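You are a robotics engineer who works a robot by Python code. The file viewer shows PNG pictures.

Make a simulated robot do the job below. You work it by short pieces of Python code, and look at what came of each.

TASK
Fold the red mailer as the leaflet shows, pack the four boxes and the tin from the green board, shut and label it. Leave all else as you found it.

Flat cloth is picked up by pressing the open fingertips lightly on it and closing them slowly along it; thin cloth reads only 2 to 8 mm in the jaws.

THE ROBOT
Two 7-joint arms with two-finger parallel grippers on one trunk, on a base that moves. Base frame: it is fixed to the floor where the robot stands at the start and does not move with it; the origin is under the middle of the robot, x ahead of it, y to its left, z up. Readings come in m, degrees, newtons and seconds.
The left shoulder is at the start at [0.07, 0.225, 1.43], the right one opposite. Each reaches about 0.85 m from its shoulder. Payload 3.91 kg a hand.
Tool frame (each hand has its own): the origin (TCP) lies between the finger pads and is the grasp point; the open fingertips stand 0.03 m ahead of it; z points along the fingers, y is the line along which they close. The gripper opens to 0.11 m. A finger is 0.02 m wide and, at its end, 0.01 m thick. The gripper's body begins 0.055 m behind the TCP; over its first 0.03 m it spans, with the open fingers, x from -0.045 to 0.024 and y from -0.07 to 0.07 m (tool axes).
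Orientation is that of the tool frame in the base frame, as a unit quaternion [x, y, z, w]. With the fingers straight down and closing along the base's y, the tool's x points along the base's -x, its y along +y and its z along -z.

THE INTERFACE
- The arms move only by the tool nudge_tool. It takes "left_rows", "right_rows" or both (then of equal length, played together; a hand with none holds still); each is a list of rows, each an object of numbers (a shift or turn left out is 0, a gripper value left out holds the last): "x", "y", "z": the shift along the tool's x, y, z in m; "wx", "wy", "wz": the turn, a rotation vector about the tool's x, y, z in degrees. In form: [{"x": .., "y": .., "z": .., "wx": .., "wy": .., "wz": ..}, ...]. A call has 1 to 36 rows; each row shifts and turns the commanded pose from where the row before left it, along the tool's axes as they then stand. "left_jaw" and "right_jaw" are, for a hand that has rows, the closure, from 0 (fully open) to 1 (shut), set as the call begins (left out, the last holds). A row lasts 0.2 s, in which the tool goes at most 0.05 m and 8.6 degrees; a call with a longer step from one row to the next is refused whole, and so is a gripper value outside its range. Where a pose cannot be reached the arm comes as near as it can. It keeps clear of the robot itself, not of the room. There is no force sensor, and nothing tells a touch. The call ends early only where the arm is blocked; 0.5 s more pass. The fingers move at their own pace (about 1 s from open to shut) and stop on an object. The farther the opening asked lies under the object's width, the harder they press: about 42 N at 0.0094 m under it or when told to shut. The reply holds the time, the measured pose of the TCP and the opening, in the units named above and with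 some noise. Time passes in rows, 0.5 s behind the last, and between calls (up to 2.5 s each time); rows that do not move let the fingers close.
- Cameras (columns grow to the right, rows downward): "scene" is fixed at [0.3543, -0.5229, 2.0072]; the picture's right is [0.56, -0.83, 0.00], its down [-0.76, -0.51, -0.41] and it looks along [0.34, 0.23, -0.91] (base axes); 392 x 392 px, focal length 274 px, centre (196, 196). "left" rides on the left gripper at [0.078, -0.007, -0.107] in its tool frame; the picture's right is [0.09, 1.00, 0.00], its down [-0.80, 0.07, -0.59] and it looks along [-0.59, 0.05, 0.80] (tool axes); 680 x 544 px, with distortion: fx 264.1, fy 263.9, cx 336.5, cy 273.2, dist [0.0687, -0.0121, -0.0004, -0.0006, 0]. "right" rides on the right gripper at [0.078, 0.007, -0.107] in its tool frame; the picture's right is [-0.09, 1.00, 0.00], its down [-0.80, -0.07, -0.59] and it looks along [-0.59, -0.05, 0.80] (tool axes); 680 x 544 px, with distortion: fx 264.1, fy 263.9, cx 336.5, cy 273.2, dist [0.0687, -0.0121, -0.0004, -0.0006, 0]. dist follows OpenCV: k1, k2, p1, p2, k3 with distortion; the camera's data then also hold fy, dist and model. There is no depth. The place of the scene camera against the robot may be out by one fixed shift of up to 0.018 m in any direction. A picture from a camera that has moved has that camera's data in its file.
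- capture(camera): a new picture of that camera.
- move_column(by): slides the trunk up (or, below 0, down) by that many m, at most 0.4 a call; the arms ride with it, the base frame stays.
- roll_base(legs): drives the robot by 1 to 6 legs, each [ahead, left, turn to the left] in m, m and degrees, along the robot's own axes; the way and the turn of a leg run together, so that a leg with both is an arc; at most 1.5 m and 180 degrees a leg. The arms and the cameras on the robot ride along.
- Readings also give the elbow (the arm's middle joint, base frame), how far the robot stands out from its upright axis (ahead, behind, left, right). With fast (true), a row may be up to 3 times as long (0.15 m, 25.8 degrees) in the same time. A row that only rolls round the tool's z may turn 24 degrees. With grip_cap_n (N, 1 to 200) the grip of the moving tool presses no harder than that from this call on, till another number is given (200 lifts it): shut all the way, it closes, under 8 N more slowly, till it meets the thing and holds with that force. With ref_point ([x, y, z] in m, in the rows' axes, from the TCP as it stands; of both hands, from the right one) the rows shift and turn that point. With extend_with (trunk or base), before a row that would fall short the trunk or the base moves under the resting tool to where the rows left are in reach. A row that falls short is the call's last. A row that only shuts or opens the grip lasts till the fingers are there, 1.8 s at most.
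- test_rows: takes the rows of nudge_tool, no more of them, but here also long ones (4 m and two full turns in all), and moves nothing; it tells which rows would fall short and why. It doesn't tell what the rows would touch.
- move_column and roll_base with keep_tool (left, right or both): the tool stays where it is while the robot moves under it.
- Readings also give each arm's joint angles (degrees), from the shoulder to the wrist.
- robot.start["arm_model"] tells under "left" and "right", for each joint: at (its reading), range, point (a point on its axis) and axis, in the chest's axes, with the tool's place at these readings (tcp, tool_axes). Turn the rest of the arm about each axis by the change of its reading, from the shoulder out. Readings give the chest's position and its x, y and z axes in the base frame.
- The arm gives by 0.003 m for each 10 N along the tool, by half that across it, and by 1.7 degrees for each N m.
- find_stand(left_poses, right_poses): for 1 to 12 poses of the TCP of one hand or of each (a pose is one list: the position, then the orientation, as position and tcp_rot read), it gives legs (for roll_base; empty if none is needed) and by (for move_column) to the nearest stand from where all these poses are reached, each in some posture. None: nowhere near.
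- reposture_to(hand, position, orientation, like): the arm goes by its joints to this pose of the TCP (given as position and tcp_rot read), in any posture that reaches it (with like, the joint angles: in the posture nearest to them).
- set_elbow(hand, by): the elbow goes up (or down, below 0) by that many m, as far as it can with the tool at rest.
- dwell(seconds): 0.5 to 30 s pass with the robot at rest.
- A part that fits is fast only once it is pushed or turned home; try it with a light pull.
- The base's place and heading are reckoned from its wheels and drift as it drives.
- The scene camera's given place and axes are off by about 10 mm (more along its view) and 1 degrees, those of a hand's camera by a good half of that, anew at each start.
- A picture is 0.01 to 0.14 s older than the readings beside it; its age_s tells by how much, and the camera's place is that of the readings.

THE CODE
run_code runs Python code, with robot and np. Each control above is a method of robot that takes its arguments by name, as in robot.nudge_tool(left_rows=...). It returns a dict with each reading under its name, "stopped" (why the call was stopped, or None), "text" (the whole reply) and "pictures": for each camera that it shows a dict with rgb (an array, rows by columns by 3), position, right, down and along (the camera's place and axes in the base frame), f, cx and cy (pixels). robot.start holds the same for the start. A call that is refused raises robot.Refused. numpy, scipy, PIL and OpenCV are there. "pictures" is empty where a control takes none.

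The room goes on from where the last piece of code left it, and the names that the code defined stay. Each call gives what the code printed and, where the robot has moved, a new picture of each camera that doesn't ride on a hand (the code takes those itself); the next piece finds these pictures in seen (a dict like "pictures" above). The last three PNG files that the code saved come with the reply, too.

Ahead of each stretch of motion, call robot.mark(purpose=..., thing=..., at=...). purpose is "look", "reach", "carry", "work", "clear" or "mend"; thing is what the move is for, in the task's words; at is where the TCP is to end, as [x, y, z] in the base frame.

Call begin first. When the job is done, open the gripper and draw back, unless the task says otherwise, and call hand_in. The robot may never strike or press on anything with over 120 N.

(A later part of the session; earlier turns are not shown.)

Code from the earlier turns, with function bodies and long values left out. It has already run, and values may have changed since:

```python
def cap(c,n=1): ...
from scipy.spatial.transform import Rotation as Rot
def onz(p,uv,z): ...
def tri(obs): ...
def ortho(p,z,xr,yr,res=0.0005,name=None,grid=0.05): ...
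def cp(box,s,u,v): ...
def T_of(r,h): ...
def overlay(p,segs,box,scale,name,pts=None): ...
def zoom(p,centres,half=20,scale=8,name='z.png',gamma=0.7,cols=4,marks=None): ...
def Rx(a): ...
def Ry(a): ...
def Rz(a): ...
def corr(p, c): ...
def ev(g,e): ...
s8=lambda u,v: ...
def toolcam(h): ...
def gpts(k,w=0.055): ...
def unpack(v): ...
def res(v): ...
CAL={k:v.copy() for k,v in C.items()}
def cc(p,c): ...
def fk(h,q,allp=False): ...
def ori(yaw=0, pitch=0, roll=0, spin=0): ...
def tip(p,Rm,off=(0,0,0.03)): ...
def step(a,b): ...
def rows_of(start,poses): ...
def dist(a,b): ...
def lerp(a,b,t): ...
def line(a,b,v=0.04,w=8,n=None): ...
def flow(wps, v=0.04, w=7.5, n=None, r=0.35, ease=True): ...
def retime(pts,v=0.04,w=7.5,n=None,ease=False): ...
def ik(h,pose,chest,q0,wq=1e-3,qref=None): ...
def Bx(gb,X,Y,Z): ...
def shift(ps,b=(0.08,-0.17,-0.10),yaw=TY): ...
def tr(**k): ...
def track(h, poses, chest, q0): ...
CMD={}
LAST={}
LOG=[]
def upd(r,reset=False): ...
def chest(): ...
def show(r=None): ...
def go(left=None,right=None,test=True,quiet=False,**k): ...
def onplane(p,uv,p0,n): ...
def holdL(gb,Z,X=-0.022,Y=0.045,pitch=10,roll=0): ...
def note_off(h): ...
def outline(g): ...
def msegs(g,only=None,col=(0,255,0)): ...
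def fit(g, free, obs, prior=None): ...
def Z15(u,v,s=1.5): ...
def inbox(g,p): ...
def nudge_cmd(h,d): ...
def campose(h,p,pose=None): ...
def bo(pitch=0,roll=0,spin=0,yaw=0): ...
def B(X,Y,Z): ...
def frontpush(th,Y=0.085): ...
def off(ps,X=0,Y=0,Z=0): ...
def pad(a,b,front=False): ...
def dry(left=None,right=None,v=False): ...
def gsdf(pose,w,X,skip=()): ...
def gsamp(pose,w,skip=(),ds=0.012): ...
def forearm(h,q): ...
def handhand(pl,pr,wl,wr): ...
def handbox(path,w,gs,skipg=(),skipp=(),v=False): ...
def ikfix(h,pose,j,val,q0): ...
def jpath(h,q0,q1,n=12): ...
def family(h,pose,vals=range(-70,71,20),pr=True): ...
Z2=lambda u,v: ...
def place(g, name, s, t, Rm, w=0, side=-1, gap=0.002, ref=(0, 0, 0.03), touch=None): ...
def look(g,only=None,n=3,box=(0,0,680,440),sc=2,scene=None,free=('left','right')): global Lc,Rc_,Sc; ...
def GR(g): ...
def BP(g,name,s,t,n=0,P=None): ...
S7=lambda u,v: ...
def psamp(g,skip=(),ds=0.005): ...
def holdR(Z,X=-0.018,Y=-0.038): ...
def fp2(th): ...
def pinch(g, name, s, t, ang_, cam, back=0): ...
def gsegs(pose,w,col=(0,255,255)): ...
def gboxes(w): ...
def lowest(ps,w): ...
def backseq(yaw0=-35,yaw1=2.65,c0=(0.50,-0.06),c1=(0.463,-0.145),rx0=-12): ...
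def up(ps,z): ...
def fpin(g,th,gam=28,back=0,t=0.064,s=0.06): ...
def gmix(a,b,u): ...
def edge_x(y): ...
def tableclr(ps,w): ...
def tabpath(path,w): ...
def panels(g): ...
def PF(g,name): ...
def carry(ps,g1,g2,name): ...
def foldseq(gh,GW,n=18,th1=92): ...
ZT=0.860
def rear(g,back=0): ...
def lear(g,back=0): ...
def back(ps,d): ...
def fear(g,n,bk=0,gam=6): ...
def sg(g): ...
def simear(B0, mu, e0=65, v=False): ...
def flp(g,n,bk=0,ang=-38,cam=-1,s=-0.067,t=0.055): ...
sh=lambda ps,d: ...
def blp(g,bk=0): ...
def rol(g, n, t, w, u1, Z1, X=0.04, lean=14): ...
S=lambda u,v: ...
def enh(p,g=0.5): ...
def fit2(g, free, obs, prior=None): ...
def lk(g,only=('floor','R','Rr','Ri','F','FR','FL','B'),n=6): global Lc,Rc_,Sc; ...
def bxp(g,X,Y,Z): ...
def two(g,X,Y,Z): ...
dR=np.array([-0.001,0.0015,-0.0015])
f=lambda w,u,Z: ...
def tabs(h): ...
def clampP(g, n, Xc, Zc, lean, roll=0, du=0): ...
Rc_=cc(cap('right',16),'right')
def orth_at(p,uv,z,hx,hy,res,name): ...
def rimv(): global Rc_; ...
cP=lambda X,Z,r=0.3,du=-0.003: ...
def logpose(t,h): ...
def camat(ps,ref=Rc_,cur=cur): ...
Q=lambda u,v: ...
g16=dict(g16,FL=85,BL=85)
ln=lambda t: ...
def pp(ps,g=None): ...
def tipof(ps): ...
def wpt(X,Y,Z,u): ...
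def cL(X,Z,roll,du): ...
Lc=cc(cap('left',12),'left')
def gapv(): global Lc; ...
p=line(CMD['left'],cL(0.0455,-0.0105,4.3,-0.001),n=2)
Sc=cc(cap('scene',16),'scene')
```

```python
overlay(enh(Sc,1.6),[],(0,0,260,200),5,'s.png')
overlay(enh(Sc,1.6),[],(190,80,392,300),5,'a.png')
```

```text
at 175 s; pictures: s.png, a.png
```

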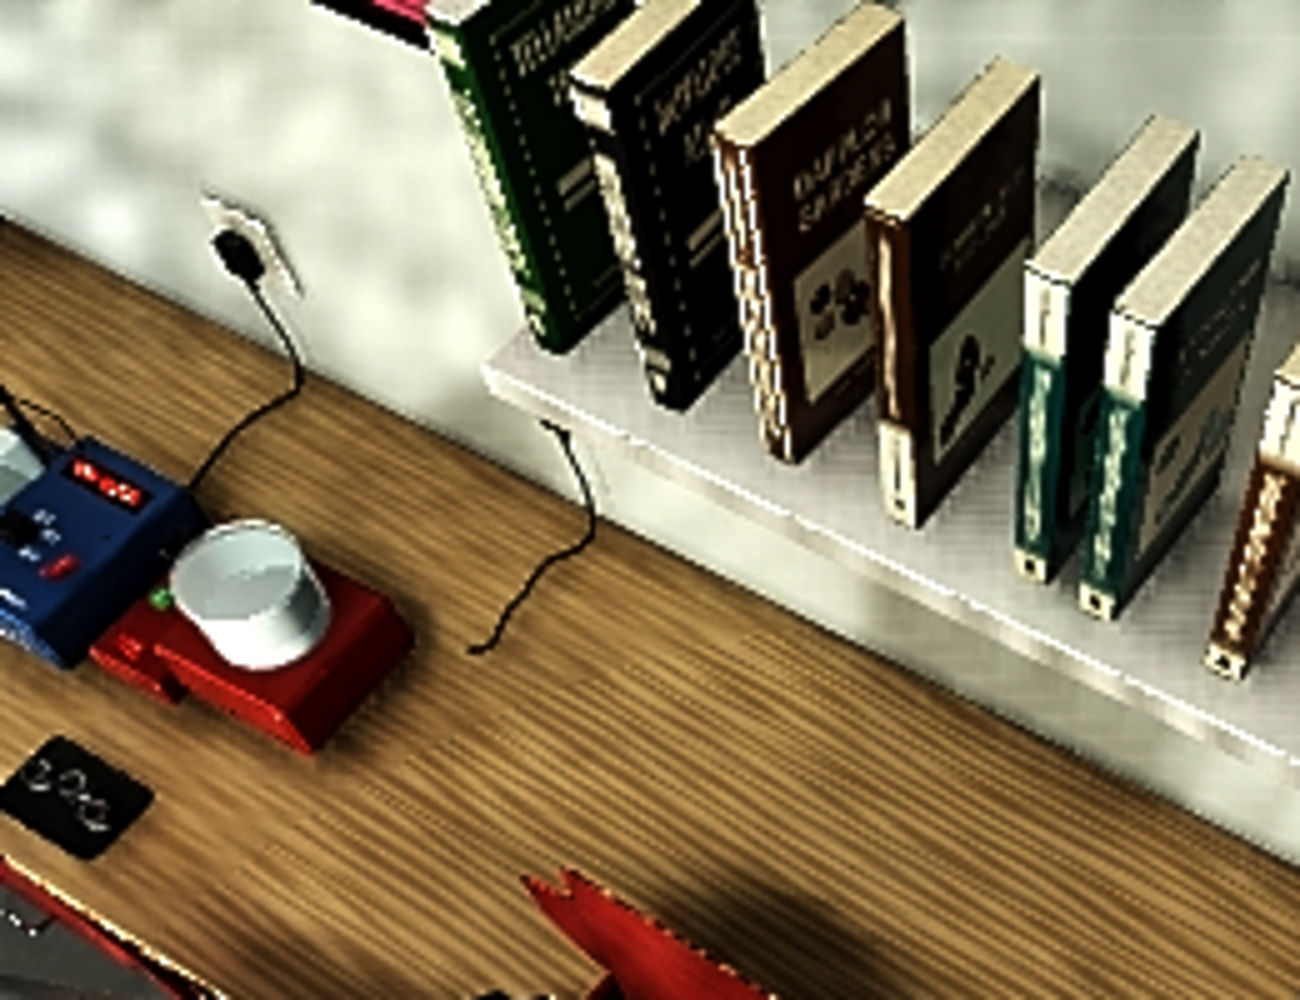

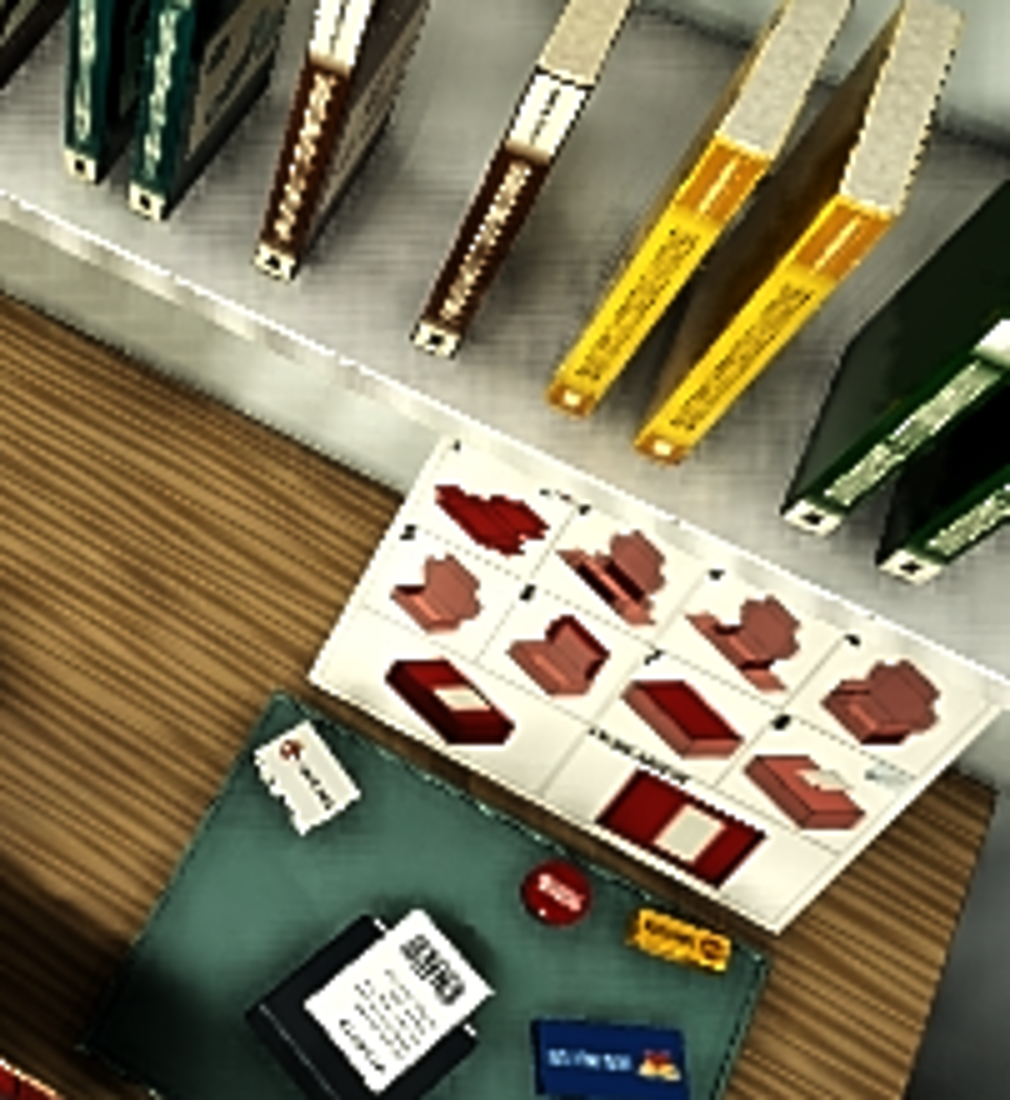

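```python
A=lambda u,v:(190+u/5-0.5,80+v/5-0.5)
wb=onz(Sc,[A(0,290),A(390,495),A(995,790)],ZT); print('wall foot',wb.round(3))
nw=np.array([1,0.046,0]); sb=onplane(Sc,[A(660,15),A(745,45),A(1000,145)],wb[1],nw); print('shelf back',sb.round(3))
zs=sb[:,2].mean(); print('front',onz(Sc,[A(0,190),A(450,408),A(1005,680),(97,74)],zs).round(3))
print('leaflet foot',onz(Sc,[A(308,683),A(778,932)],ZT).round(3))
def chest_at(bx,by,th,z): return (np.array([bx,by,z]),Rz(th))
def best_ik(h,ps,ch):
    o=[]
    for q0 in ([40,30,-60,80,0,-40,40],[40,30,-60,80,0,-40,-50],[40,30,-60,80,0,-40,120],[20,10,-30,60,0,-60,0]):
        q,ep,er,el=ik(h,ps,ch,q0); o.append((round(ep+er/200,3),np.abs(q-np.array(q0)).sum(),q,el))
    o.sort(key=lambda a:a[:2]); return o[0]
for base in ((0.07,-0.51,22,1.28),(0.09,-0.51,22,1.28),(0.09,-0.51,22,1.22),(0.09,-0.51,22,1.35)):
    print(base)
    for nm,p,Rm in (('yel y',(0.803,-0.853,0.885),ori(12,15)),('yel x',(0.803,-0.853,0.885),ori(-78,15)),('yel x0',(0.803,-0.853,0.885),ori(-78,0)),('tin',(0.783,-0.756,0.885),ori(0,15)),('blue',(0.686,-0.845,0.885),ori(-61,15)),('white',(0.757,-0.541,0.885),ori(-23,15)),('green',(0.535,-0.832,0.885),ori(-4,15)),('box',(0.62,-0.23,0.885),ori(22,15)),('boxhi',(0.55,-0.33,1.0),ori(22,15))):
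        e,_,q,el=best_ik('right',(np.array(p),Rm),chest_at(*base)); print('  ',nm,e,q.round(0),el.round(2))
```

```text
wall foot [[ 1.033 -0.047  0.86 ]
 [ 1.045 -0.477  0.86 ]
 [ 1.08  -1.036  0.86 ]]
shelf back [[ 1.045 -0.483  1.429]
 [ 1.047 -0.53   1.432]
 [ 1.054 -0.667  1.434]]
front [[ 0.739 -0.252  1.432]
 [ 0.751 -0.5    1.432]
 [ 0.763 -0.761  1.432]
 [ 0.721  0.042  1.432]]
leaflet foot [[ 0.839 -0.503  0.86 ]
 [ 0.864 -0.925  0.86 ]]
(0.07, -0.51, 22, 1.28)
   yel y 0.0 [ 33.  25.  38.  53. -28. -80.  -7.] [ 0.42 -0.76  1.07]
   yel x 0.0 [ 38.  29.  12.  46.  -3. -86.  76.] [ 0.43 -0.77  1.09]
   yel x0 0.0 [ 49.  27.  23.  31.  22. -85.  43.] [ 0.47 -0.75  1.12]
   tin 0.0 [ 26.  14.  28.  70. -13. -85.   4.] [ 0.38 -0.72  1.03]
   blue 0.0 [  9.  20.  20.  86.  28. -95.  32.] [ 0.32 -0.77  1.01]
   white 0.0 [ 31.   7. -10.  68.  22. -88.  29.] [ 0.39 -0.66  1.03]
   green 0.0 [  6. 107. -52. 119. -31. -15. 132.] [ 0.33 -0.96  1.35]
   box 0.0 [ 38. -16. -30.  52.   9. -80.  25.] [ 0.36 -0.54  1.07]
   boxhi 0.0 [  25.   -2.  -35.   99.   12. -109.   23.] [ 0.34 -0.62  1.02]
(0.09, -0.51, 22, 1.28)
   yel y 0.0 [ 30.  22.  42.  60. -30. -83.  -7.] [ 0.42 -0.75  1.05]
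   yel x 0.0 [ 36.  25.  11.  50.  33. -87.  43.] [ 0.45 -0.75  1.07]
   yel x0 0.0 [ 42.  25.  25.  43.  25. -91.  41.] [ 0.46 -0.75  1.09]
   tin 0.0 [ 22.  12.  30.  76. -13. -86.   4.] [ 0.38 -0.71  1.02]
   blue 0.0 [  5.  19.  20.  91.  29. -96.  32.] [ 0.32 -0.78  1.  ]
   white 0.0 [ 27.   8. -11.  74.  23. -90.  29.] [ 0.39 -0.67  1.02]
   green 0.0 [  5. 110. -55. 122. -27. -16. 133.] [ 0.35 -0.96  1.37]
   box 0.0 [ 35. -16. -33.  57.  11. -82.  24.] [ 0.37 -0.54  1.06]
   boxhi 0.0 [  24.   -1.  -38.  102.   13. -110.   25.] [ 0.35 -0.63  1.01]
(0.09, -0.51, 22, 1.22)
   yel y 0.0 [ 33.  20.  44.  67. -28. -93. -10.] [ 0.43 -0.74  1.  ]
   yel x 0.0 [ 36.  29.   7.  58.  33. -97.  44.] [ 0.45 -0.77  1.02]
   yel x0 0.0 [  41.   27.   21.   52.   26. -100.   41.] [ 0.46 -0.76  1.03]
   tin 0.0 [ 26.  11.  30.  82. -12. -95.   1.] [ 0.39 -0.71  0.96]
   blue 0.0 [   6.   24.   20.   97.   28. -106.   34.] [ 0.33 -0.8   0.95]
   white 0.0 [ 30.  11. -13.  80.  23. -99.  30.] [ 0.41 -0.68  0.97]
   green 0.0 [ 11. 120. -54. 129. -31. -10. 137.] [ 0.32 -0.95  1.36]
   box 0.0 [ 37. -15. -33.  64.  13. -91.  23.] [ 0.38 -0.54  1.  ]
   boxhi 0.0 [ 106.   14. -103.   95.  -77.    0.  172.] [ 0.52 -0.64  1.3 ]
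(0.09, -0.51, 22, 1.35)
   yel y 0.0 [ 28.  26.  36.  47. -29. -69.  -4.] [ 0.42 -0.77  1.12]
   yel x 0.0 [ 39.  22.  16.  35.  29. -73.  45.] [ 0.46 -0.73  1.15]
   yel x0 0.0 [ 47.  26.  28.  24.  20. -75.  43.] [ 0.48 -0.75  1.18]
   tin 0.0 [ 21.  14.  27.  66. -15. -75.   7.] [ 0.38 -0.72  1.09]
   blue 0.0 [  6.  14.  23.  82.  27. -84.  32.] [ 0.31 -0.75  1.06]
   white 0.0 [ 26.   4.  -8.  63.  23. -79.  28.] [ 0.38 -0.66  1.09]
   green 0.0 [  3.  97. -57. 113. -24. -21. 125.] [ 0.36 -0.97  1.37]
   box 0.0 [ 36. -17. -32.  44.   7. -71.  29.] [ 0.37 -0.54  1.13]
   boxhi 0.0 [  19.    0.  -39.   97.   16. -100.   23.] [ 0.34 -0.64  1.07]
at 175 s; pictures: none, as the robot has not moved
```

```python
g17=dict(g16,L=90,Lr=90,Li=90,FL=90,BL=90)
gN=dict(g17,x=0.585,y=-0.295,yaw=22.0)
BASE1=(0.085,-0.505,22.0)
def base_T(b): return np.array([b[0],b[1],0.]),Rz(b[2])
def ride(ps,b0,b1,dz=0):
    o0,M0=base_T(b0); o1,M1=base_T(b1); D=M1@M0.T; return (o1+D@(ps[0]-o0)+[0,0,dz],D@ps[1])
b0=tuple(LAST['robot x, y, heading'])
# left waiting pose, given for the new stand (the trunk sinks 0.07 later)
Rw_=GR(gN)@np.c_[[0,1,0],[1,0,0],[0,0,-1]]
waitN=(bxp(gN,-0.04,0.25,0.20),Rw_)
wait0=ride(waitN,BASE1,b0,0.07); print(wait0[0])
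a1=cL(0.042,0.013,1.0,-0.0005); a2=sh(back(a1,0.05),(0,0,0.035)); 
pl=line(CMD['left'],a1,n=3)+[a1]+flow([a1,a2,(lerp(a2,wait0,0.5)[0]+[-0.02,0,0.02],lerp(a2,wait0,0.4)[1]),wait0],v=0.035,w=7.5)
m=T_of(LAST,'right'); r0=sh(m,-dR); r1=carry(r0,g17,gN,'floor')
car=flow([r0,up(r0,0.018),up(r1,0.018),up(r1,-0.0005)],v=0.03,w=4)
pr=[CMD['right']]*7+[r0]+car
print(len(pl),len(pr))
handbox(pl[3:],0.032,g17); handhand(pl,pr,0.032,0.009); dry(pl,pr)
```

```text
[0.567 0.115 1.133]
20 17
box (0.0, 0, 'body', 'Li') table (0.032, 0, 'fin')
hands (np.float64(0.118), 0, 'body', 'body')
every row is in reach
left 20 end [ 89.  48. -95.  90. -84.  -0.  42.   0.] min [ 27.  40. -95.  90. -84. -57.  42.   0.] max [ 89.  59. -54. 118.   7.  -0.  90.   0.]
right 20 end [ 48.  48. -91.  75. -12. -15.  81.   0.] min [ 39.  33. -96.  75. -13. -59.  81.   0.] max [ 49.  49. -90.  94.   2. -15.  96.   0.]
at 175 s; pictures: scene
```

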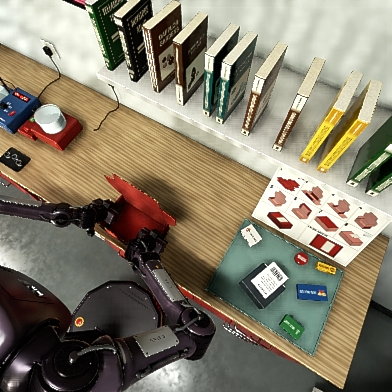

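```python
gN=dict(g17,x=0.595,y=-0.305,yaw=22.0); BASE1=(0.10,-0.52,22.0)
waitN=(bxp(gN,-0.04,0.24,0.19),GR(gN)@Ry(-12)@Rx(-12)@np.c_[[0,1,0],[1,0,0],[0,0,-1]])
print(pp(waitN,gN))
wait0=ride(waitN,BASE1,b0); print(wait0[0])
pl=line(CMD['left'],a1,n=3)+[a1]+flow([a1,a2,(lerp(a2,wait0,0.5)[0]+[-0.02,0,0.02],lerp(a2,wait0,0.4)[1]),wait0],v=0.035,w=7.5)
r1=carry(r0,g17,gN,'floor')
car=flow([r0,up(r0,0.018),up(r1,0.018),up(r1,-0.0005)],v=0.028,w=4)
pr=[CMD['right']]*7+[r0]+car
handbox(pl[4:],0.032,g17); handhand(pl,pr,0.032,0.009); dry(pl,pr)
# the left hand while the base drives
print([ (round(gsdf(ride(wait0,b0,tuple(np.array(b0)*(1-u)+np.array(BASE1)*u)),0.032,psamp(gN)[0])[0],3)) for u in np.linspace(0,1,5)])
robot.mark(purpose='carry',thing='red mailer',at=[round(float(v),3) for v in pr[-1][0]])
r=go(pl,pr,left_jaw=1-0.032/0.11)
lk(gN,only=None)
overlay(enh(Sc,0.7),[],(100,170,240,310),8,'s.png')
```

```text
tcp [-0.04  0.24  0.19] tip [-0.034  0.234  0.161] z [ 0.2  -0.21 -0.96] x [ 0.04  0.98 -0.2 ] y [0.98 0.   0.21]
[0.565 0.112 1.053]
box (0.012, 0, 'fin', 'Lr') table (0.051, 0, 'fin')
hands (np.float64(0.118), 0, 'body', 'body')
every row is in reach
left 19 end [ 56.  58. -69.  95. -66. -13.  27.   0.] min [ 29.  40. -84.  90. -66. -57.  27.   0.] max [ 56.  65. -66. 117.   7. -13.  80.   0.]
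right 19 end [ 48.  47. -90.  72. -13. -13.  80.   0.] min [ 39.  33. -96.  72. -14. -59.  80.   0.] max [ 49.  49. -89.  94.   2. -13.  96.   0.]
[np.float64(0.214), np.float64(0.173), np.float64(0.133), np.float64(0.104), np.float64(0.103)]
EXTRA ["left joints allow a turn about the tool's z of: [210.0, -150.0]", "right joints allow a turn about the tool's z of: [200.0, -280.0]"]
left pos [0.566 0.114 1.053] meas-cmd mm [ 1.   1.7 -0.3] deg [ 0.1 -0.3 -0.1] w 0.0323 q [ 55  60 -68  99 -66 -14  28]
right pos [ 0.667 -0.402  0.9  ] meas-cmd mm [ 2.3  1.2 -0.1] deg [ 0.2  0.3 -0.4] w 0.009 q [ 49  49 -91  75 -12 -14  82]
t 179.8 stopped None base [0.0785, -0.167, 2.9] chest [0.0852, -0.167, 1.4298]
at 180 s; pictures: scene, a.png, b.png, s.png
```

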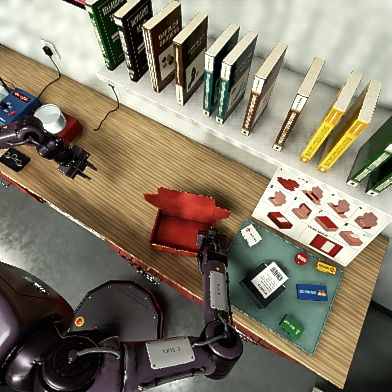

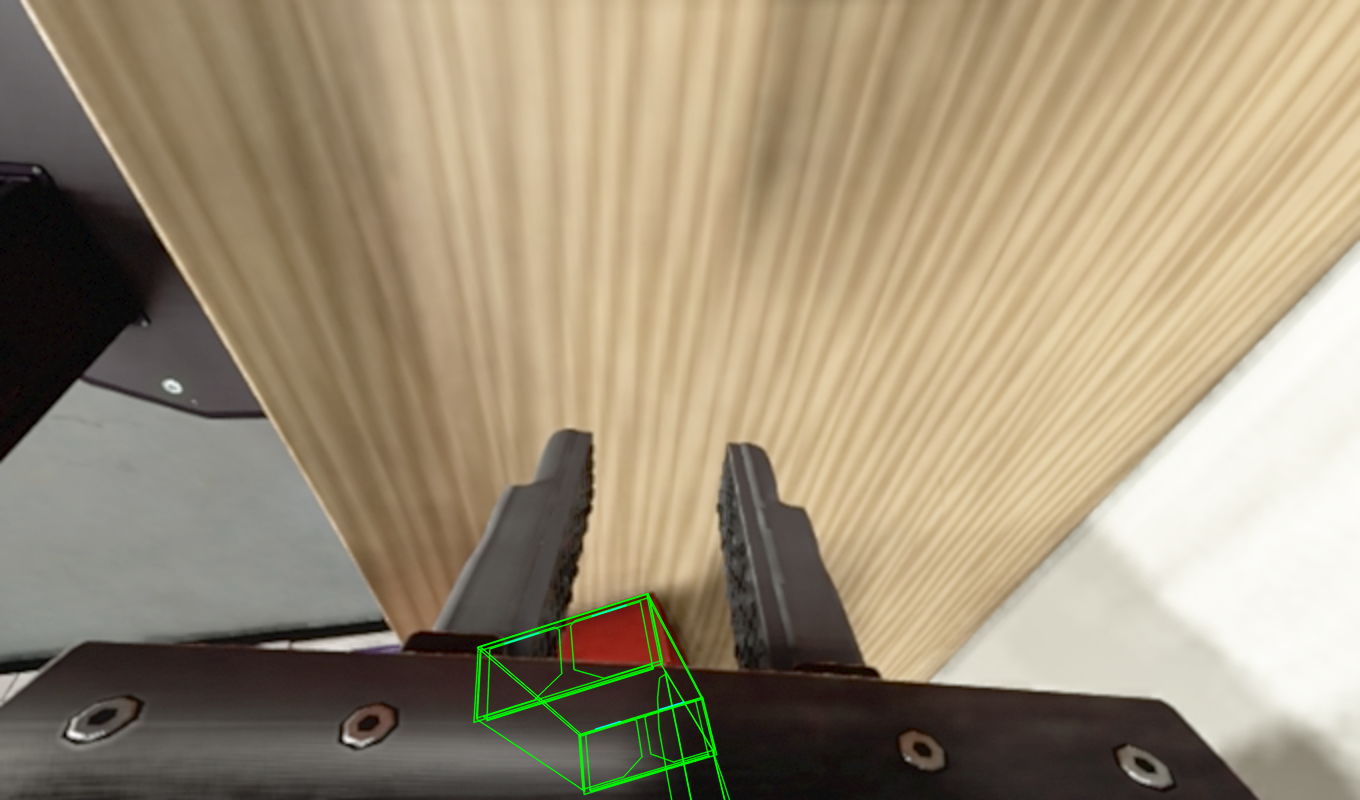

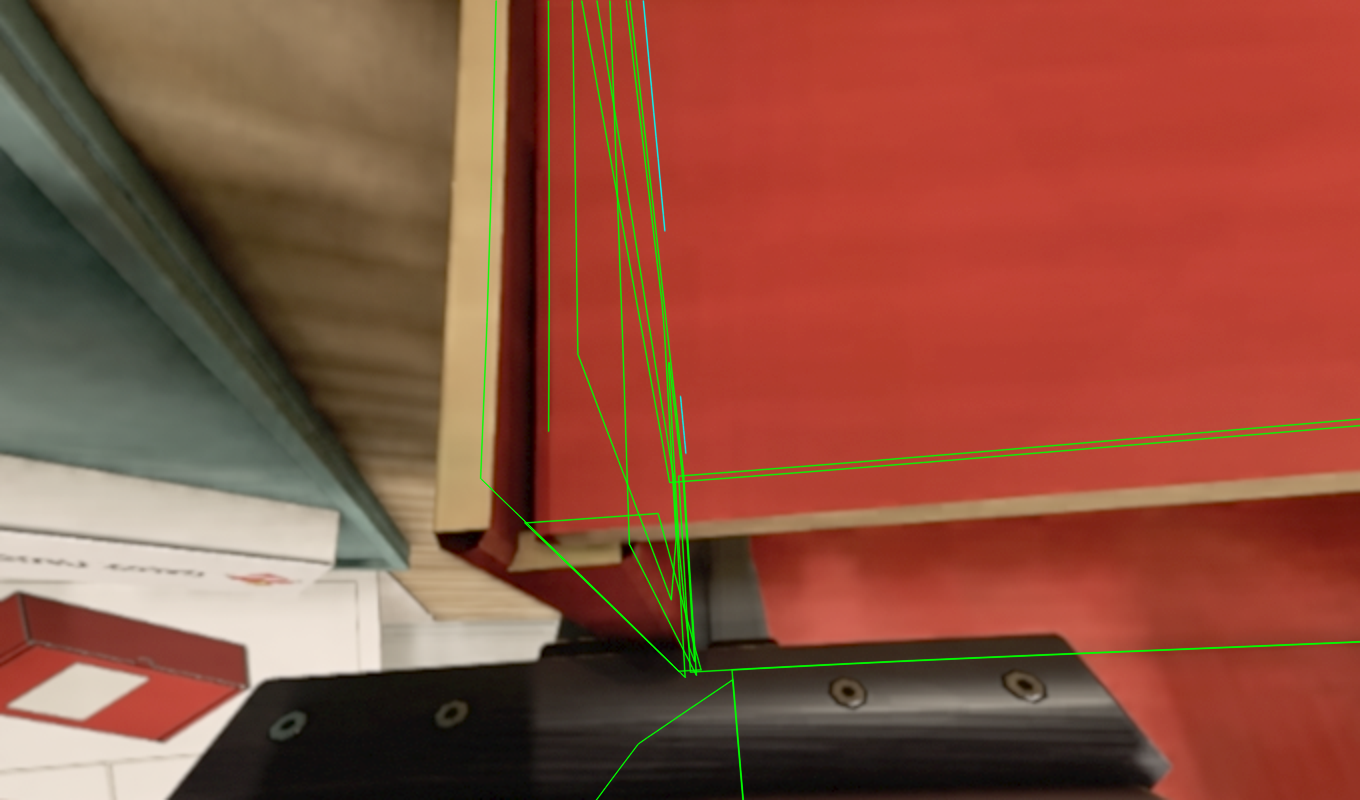

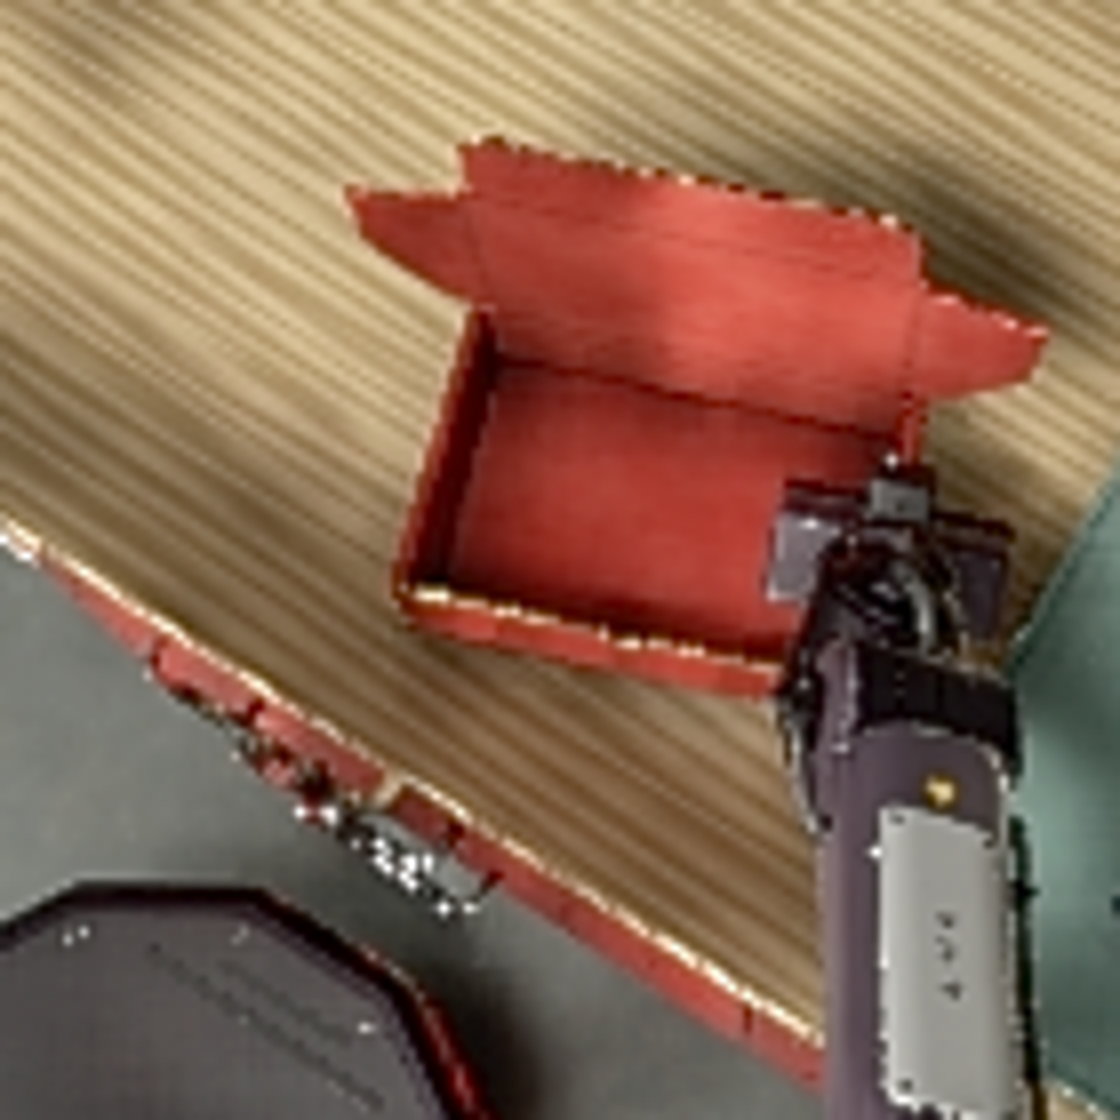

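```python
overlay(enh(Sc,0.7),[],(40,220,220,392),6,'s.png')
B=lambda u,v:(100+u/8-0.5,170+v/8-0.5)
for z in (0.15,0.25,0.35):
    X=onz(Sc,[B(70,885),B(260,890),B(400,965),B(492,1110)],z); print(z,((X-[0.0785,-0.167,0])@Rz(2.9))[:,:2].round(3).tolist())
for z in (0.2,0.4,0.6,0.78): print('handles',z,onz(Sc,[B(300,815),B(455,912),B(160,680)],z)[:,:2].round(3).tolist())
print(robot.find_stand(right_poses=[[0.803,-0.853,0.885]+list(Rot.from_matrix(ori(12,15)).as_quat()),[0.62,-0.23,0.885]+list(Rot.from_matrix(ori(22,15)).as_quat())])['text'])
```

```text
0.15 [[0.182, 0.217], [0.257, 0.084], [0.267, -0.045], [0.215, -0.166]]
0.25 [[0.186, 0.185], [0.257, 0.06], [0.266, -0.062], [0.218, -0.177]]
0.35 [[0.19, 0.154], [0.257, 0.035], [0.266, -0.08], [0.22, -0.188]]
handles 0.2 [[0.393, -0.072], [0.402, -0.218], [0.414, 0.089]]
handles 0.4 [[0.389, -0.122], [0.397, -0.252], [0.408, 0.021]]
handles 0.6 [[0.385, -0.172], [0.392, -0.286], [0.401, -0.047]]
handles 0.78 [[0.381, -0.217], [0.387, -0.316], [0.395, -0.109]]
legs: [[0.0, -0.3, 0.0], [0.0, 0.0, 30.0]]
by: -0.3
at 180 s; pictures: scene, s.png
```

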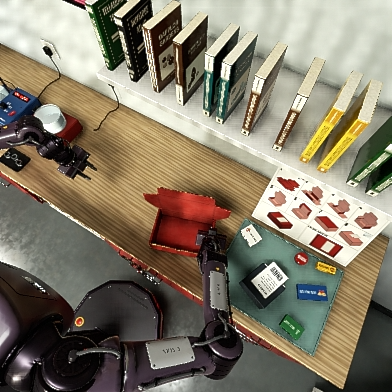

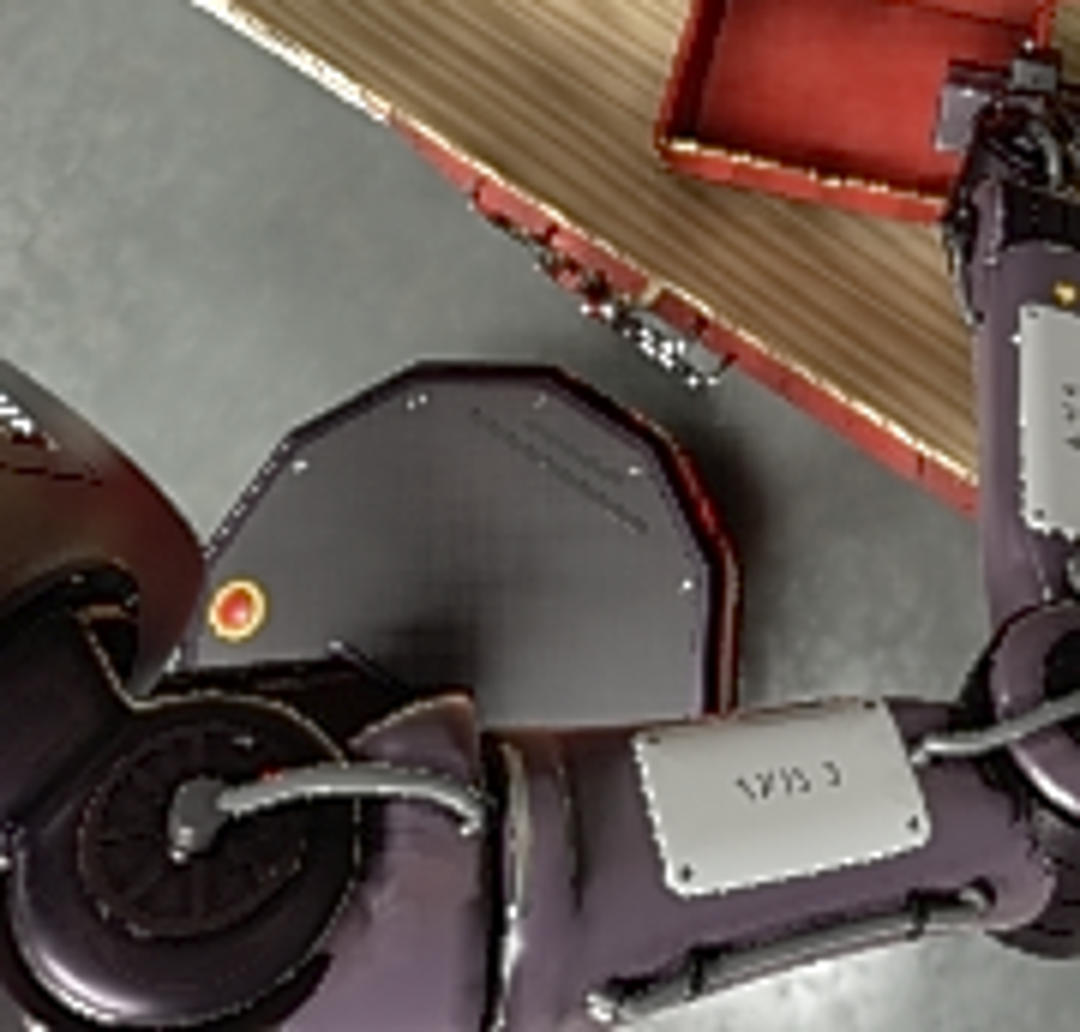

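```python
lookN=(np.array([0.615,-0.775,1.06]),ori(-12,0))
look0=ride(lookN,BASE1,b0); print(look0[0])
c0=CMD['right']; a2=sh(back(c0,0.05),(0,0,0.04))
pr=[c0]*3+flow([c0,a2,(lerp(a2,look0,0.45)[0]+[0,0,0.02],lerp(a2,look0,0.4)[1]),look0],v=0.04,w=7.5)
handbox(pr[3:],0.034,gN); dry(None,pr)
robot.mark(purpose='clear',thing='red mailer: right side wall',at=[round(float(v),3) for v in pr[-1][0]])
r=go(None,pr,right_jaw=1-0.034/0.11)
lk(gN,only=None)
overlay(enh(Sc,0.7),[],(130,170,270,310),8,'s.png')
```

```text
[ 0.482 -0.576  1.06 ]
box (0.012, 0, 'fin', 'Rr') table (0.053, 0, 'fin')
every row is in reach
right 15 end [ 62.  83. -79. 104. -74.  -7. 144.   0.] min [ 49.  49. -92.  74. -74. -22.  81.   0.] max [ 62.  83. -79. 108. -12.  -7. 144.   0.]
EXTRA ["right joints allow a turn about the tool's z of: [20.0, -310.0]"]
left pos [0.565 0.111 1.052] meas-cmd mm [ 0.1 -0.5 -1.1] deg [ 0.2 -0.  -0.1] w 0.0323 q [ 55  60 -68  98 -66 -14  28]
right pos [ 0.482 -0.576  1.058] meas-cmd mm [ 0.8  0.3 -1.6] deg [ 0.  -0.3 -0. ] w 0.0341 q [ 58  83 -76 104 -73  -8 144]
t 183.9 stopped None base [0.0785, -0.167, 2.9] chest [0.0849, -0.168, 1.431]
at 184 s; pictures: scene, a.png, b.png, s.png
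```

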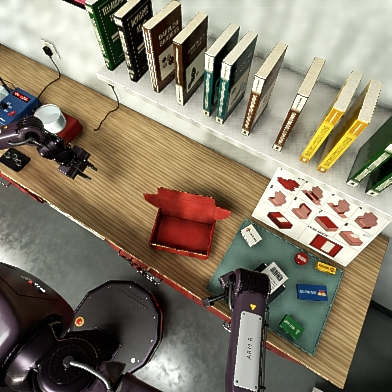

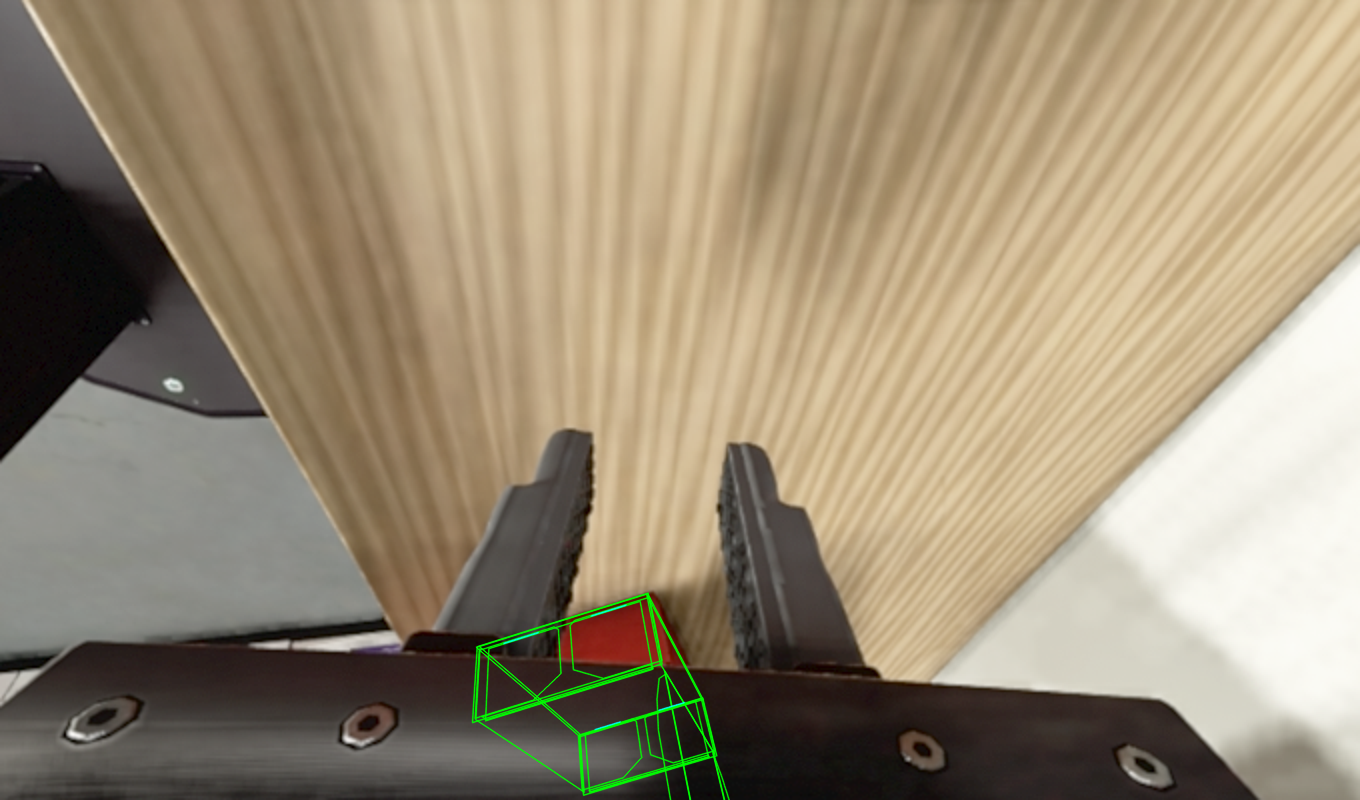

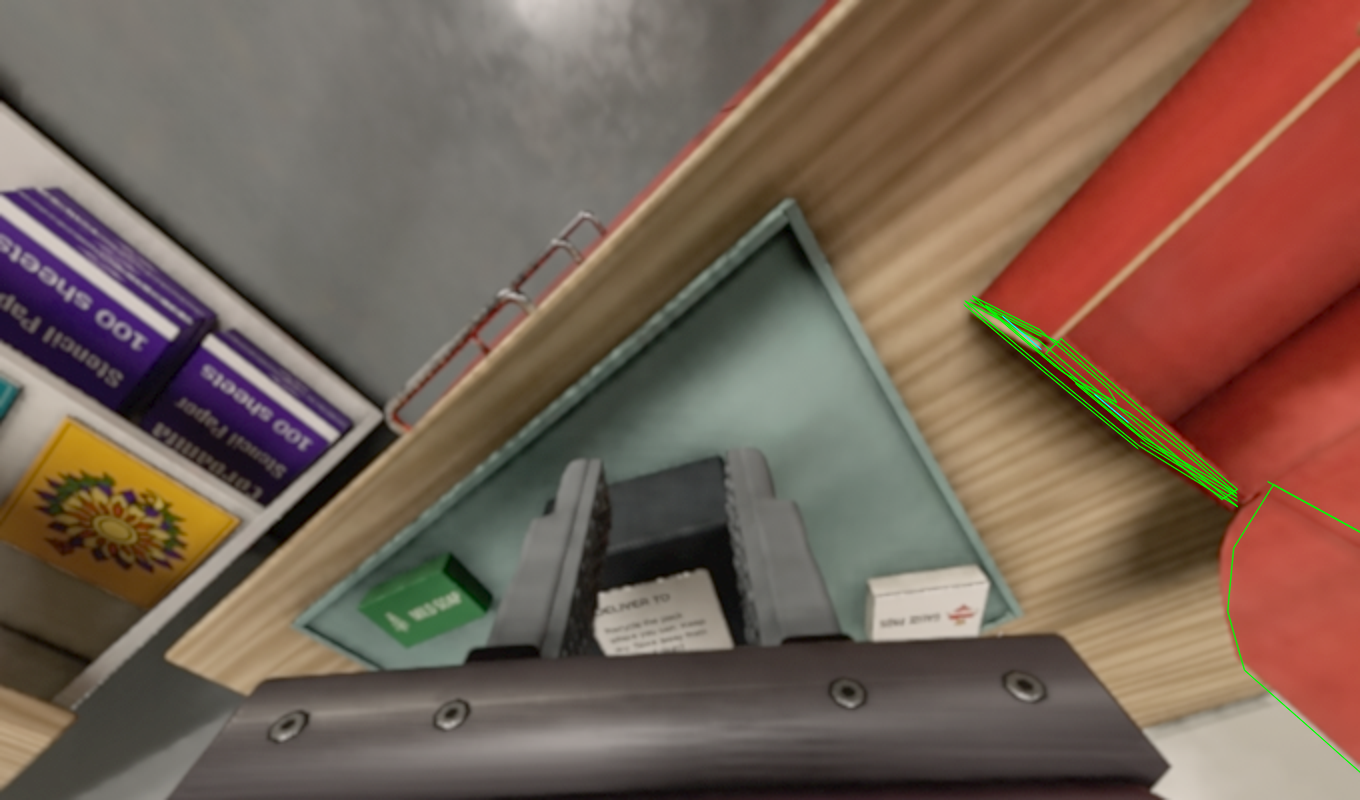

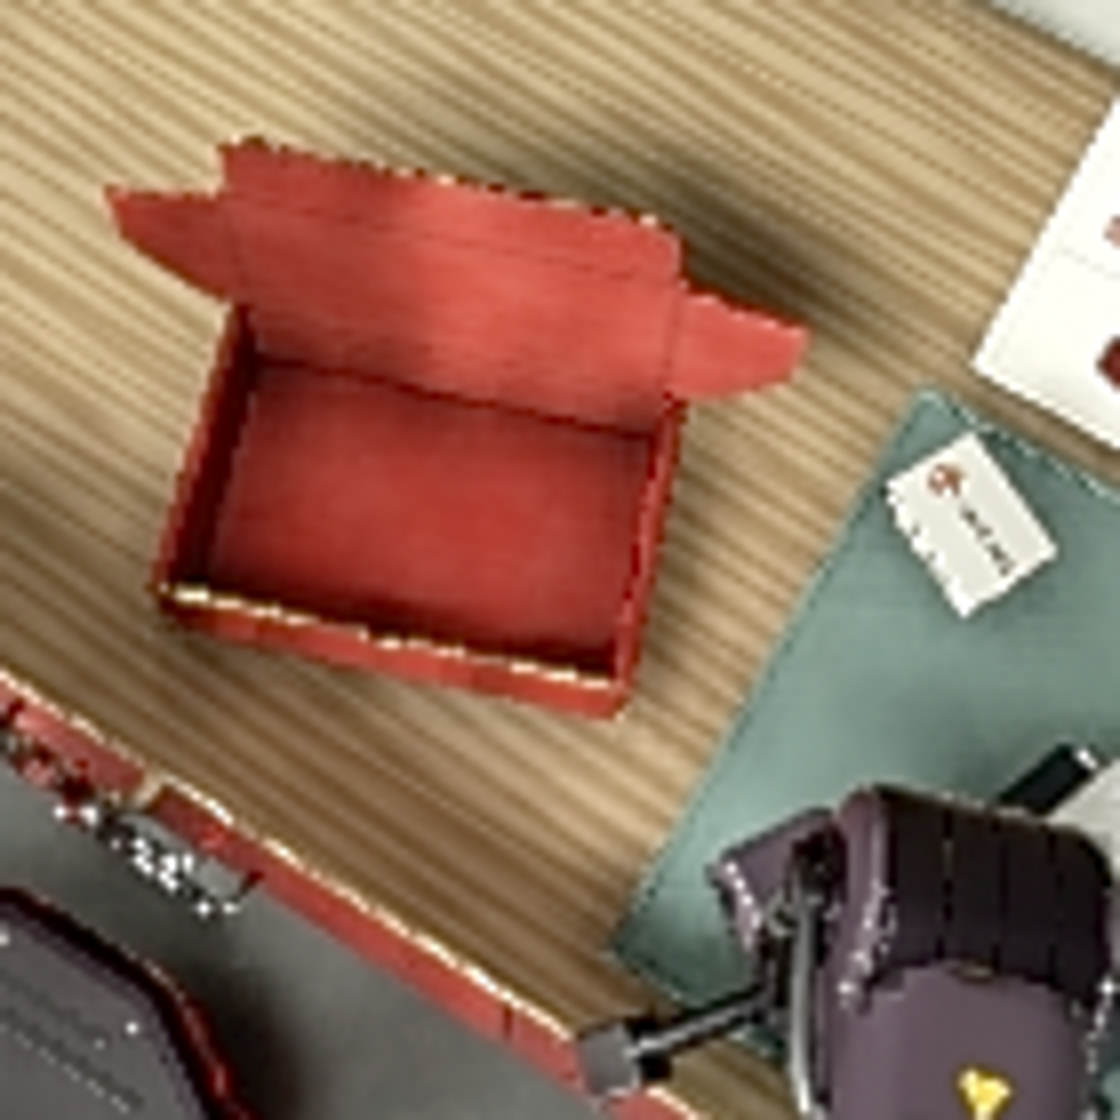

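```python
RA=Rc_; LA=Lc; SA=Sc
print(onz(RA,[(0,50),(100,130),(192,206)],0.0).round(3), onz(RA,[(0,50),(192,206)],0.08).round(3))
print('table corner',onz(RA,[(83,329)],ZT).round(3), 'other table',onz(RA,[(38,357),(0,342)],ZT).round(3))
print(LAST['right_elbow'],LAST['stands out'])
el=np.array(LAST['right_elbow']); print('elbow after',ride((el,np.eye(3)),b0,BASE1)[0])
for z in (0.2,0.4,0.6,0.75): print('handle',z,onz(RA,[(292,107),(252,147),(195,205)],z)[:,:2].round(3).tolist())
overlay(RA,[],(0,0,680,544),2,'b.png')
```

```text
[[-0.194 -1.378  0.   ]
 [ 0.086 -1.355  0.   ]
 [ 0.456 -1.336  0.   ]] [[-0.152 -1.319  0.08 ]
 [ 0.454 -1.281  0.08 ]]
table corner [[ 0.466 -1.049  0.86 ]] other table [[ 0.459 -1.175  0.86 ]
 [ 0.408 -1.175  0.86 ]]
[0.2276, -0.681, 1.4078] [0.543, 0.265, 0.549, 0.585]
elbow after [ 0.409 -0.957  1.408]
handle 0.2 [[0.427, -0.685], [0.435, -0.866], [0.454, -1.185]]
handle 0.4 [[0.426, -0.653], [0.432, -0.796], [0.447, -1.049]]
handle 0.6 [[0.425, -0.62], [0.429, -0.726], [0.441, -0.912]]
handle 0.75 [[0.424, -0.596], [0.427, -0.673], [0.435, -0.81]]
at 184 s; pictures: b.png
```

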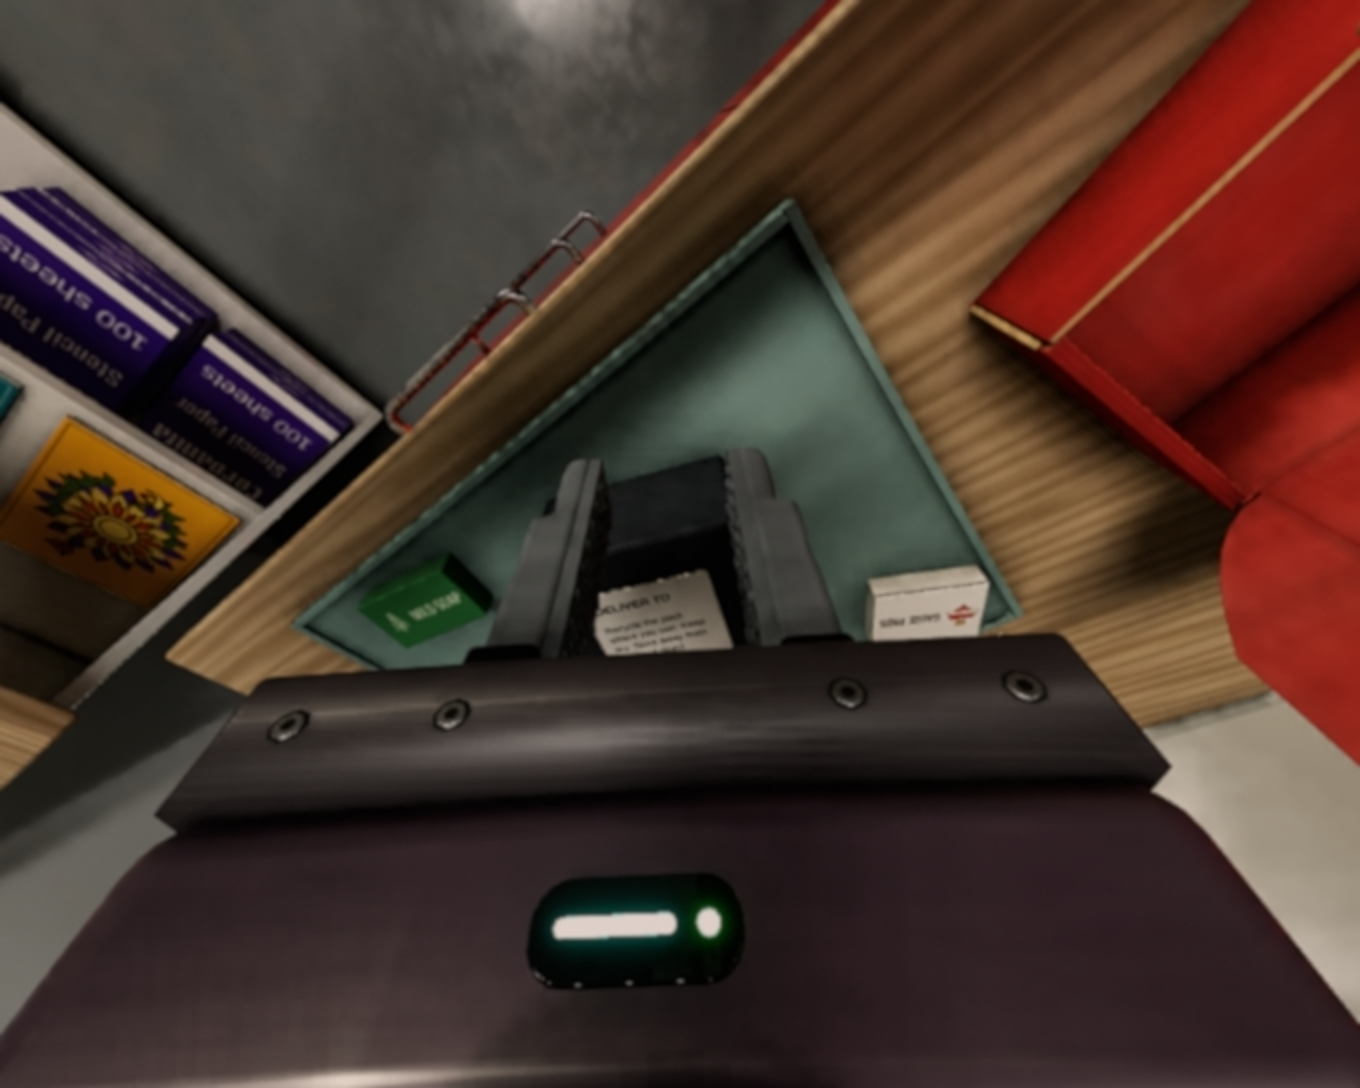

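```python
def leg_to(b0,b1):
    dth=b1[2]-b0[2]; d=np.array([b1[0]-b0[0],b1[1]-b0[1],0]); v=Rz(-(b0[2]+dth/2))@d/np.sinc(np.radians(dth/2)/np.pi)
    return [round(float(v[0]),4),round(float(v[1]),4),round(float(dth),2)]
b0=tuple(LAST['robot x, y, heading']); lg=leg_to(b0,BASE1); print(lg)
offs={h:CMD[h][0]-T_of(LAST,h)[0] for h in CMD}; oldC=dict(CMD)
robot.mark(purpose='reach',thing='the four boxes and the tin on the green board',at=[0.615,-0.775,1.06])
r=robot.roll_base(legs=[lg]); upd(r); LOG.append(r['text']); print(r['stopped'],r['robot x, y, heading'])
b1=tuple(r['robot x, y, heading'])
for h in CMD: CMD[h]=ride(oldC[h],b0,b1)
show(r)
lk(gN,only=None); RB=Rc_; LB=Lc; SB=Sc
overlay(enh(RB,0.7),[],(0,0,680,400),2,'b.png'); overlay(enh(Sc,0.7),msegs(gN,('floor','F','B','lid','T','DL','DR','Lr','Rr')),(130,170,270,310),8,'s.png')
```

```text
[-0.0554, -0.351, 19.1]
None [0.1034, -0.519, 22.5]
left pos [ 0.466 -0.092  1.052] meas-cmd mm [-2.   1.2 -1.5] deg [ 0.1 -0.  -0.3] w 0.0323 q [ 55  60 -68  98 -66 -14  28]
right pos [ 0.618 -0.769  1.059] meas-cmd mm [-2.9  0.1 -1. ] deg [ 0.1 -0.2 -0.3] w 0.0341 q [ 58  83 -76 104 -73  -8 144]
t 186.5 stopped None base [0.1034, -0.519, 22.5] chest [0.1065, -0.5165, 1.4319]
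at 187 s; pictures: scene, a.png, b.png, s.png
```

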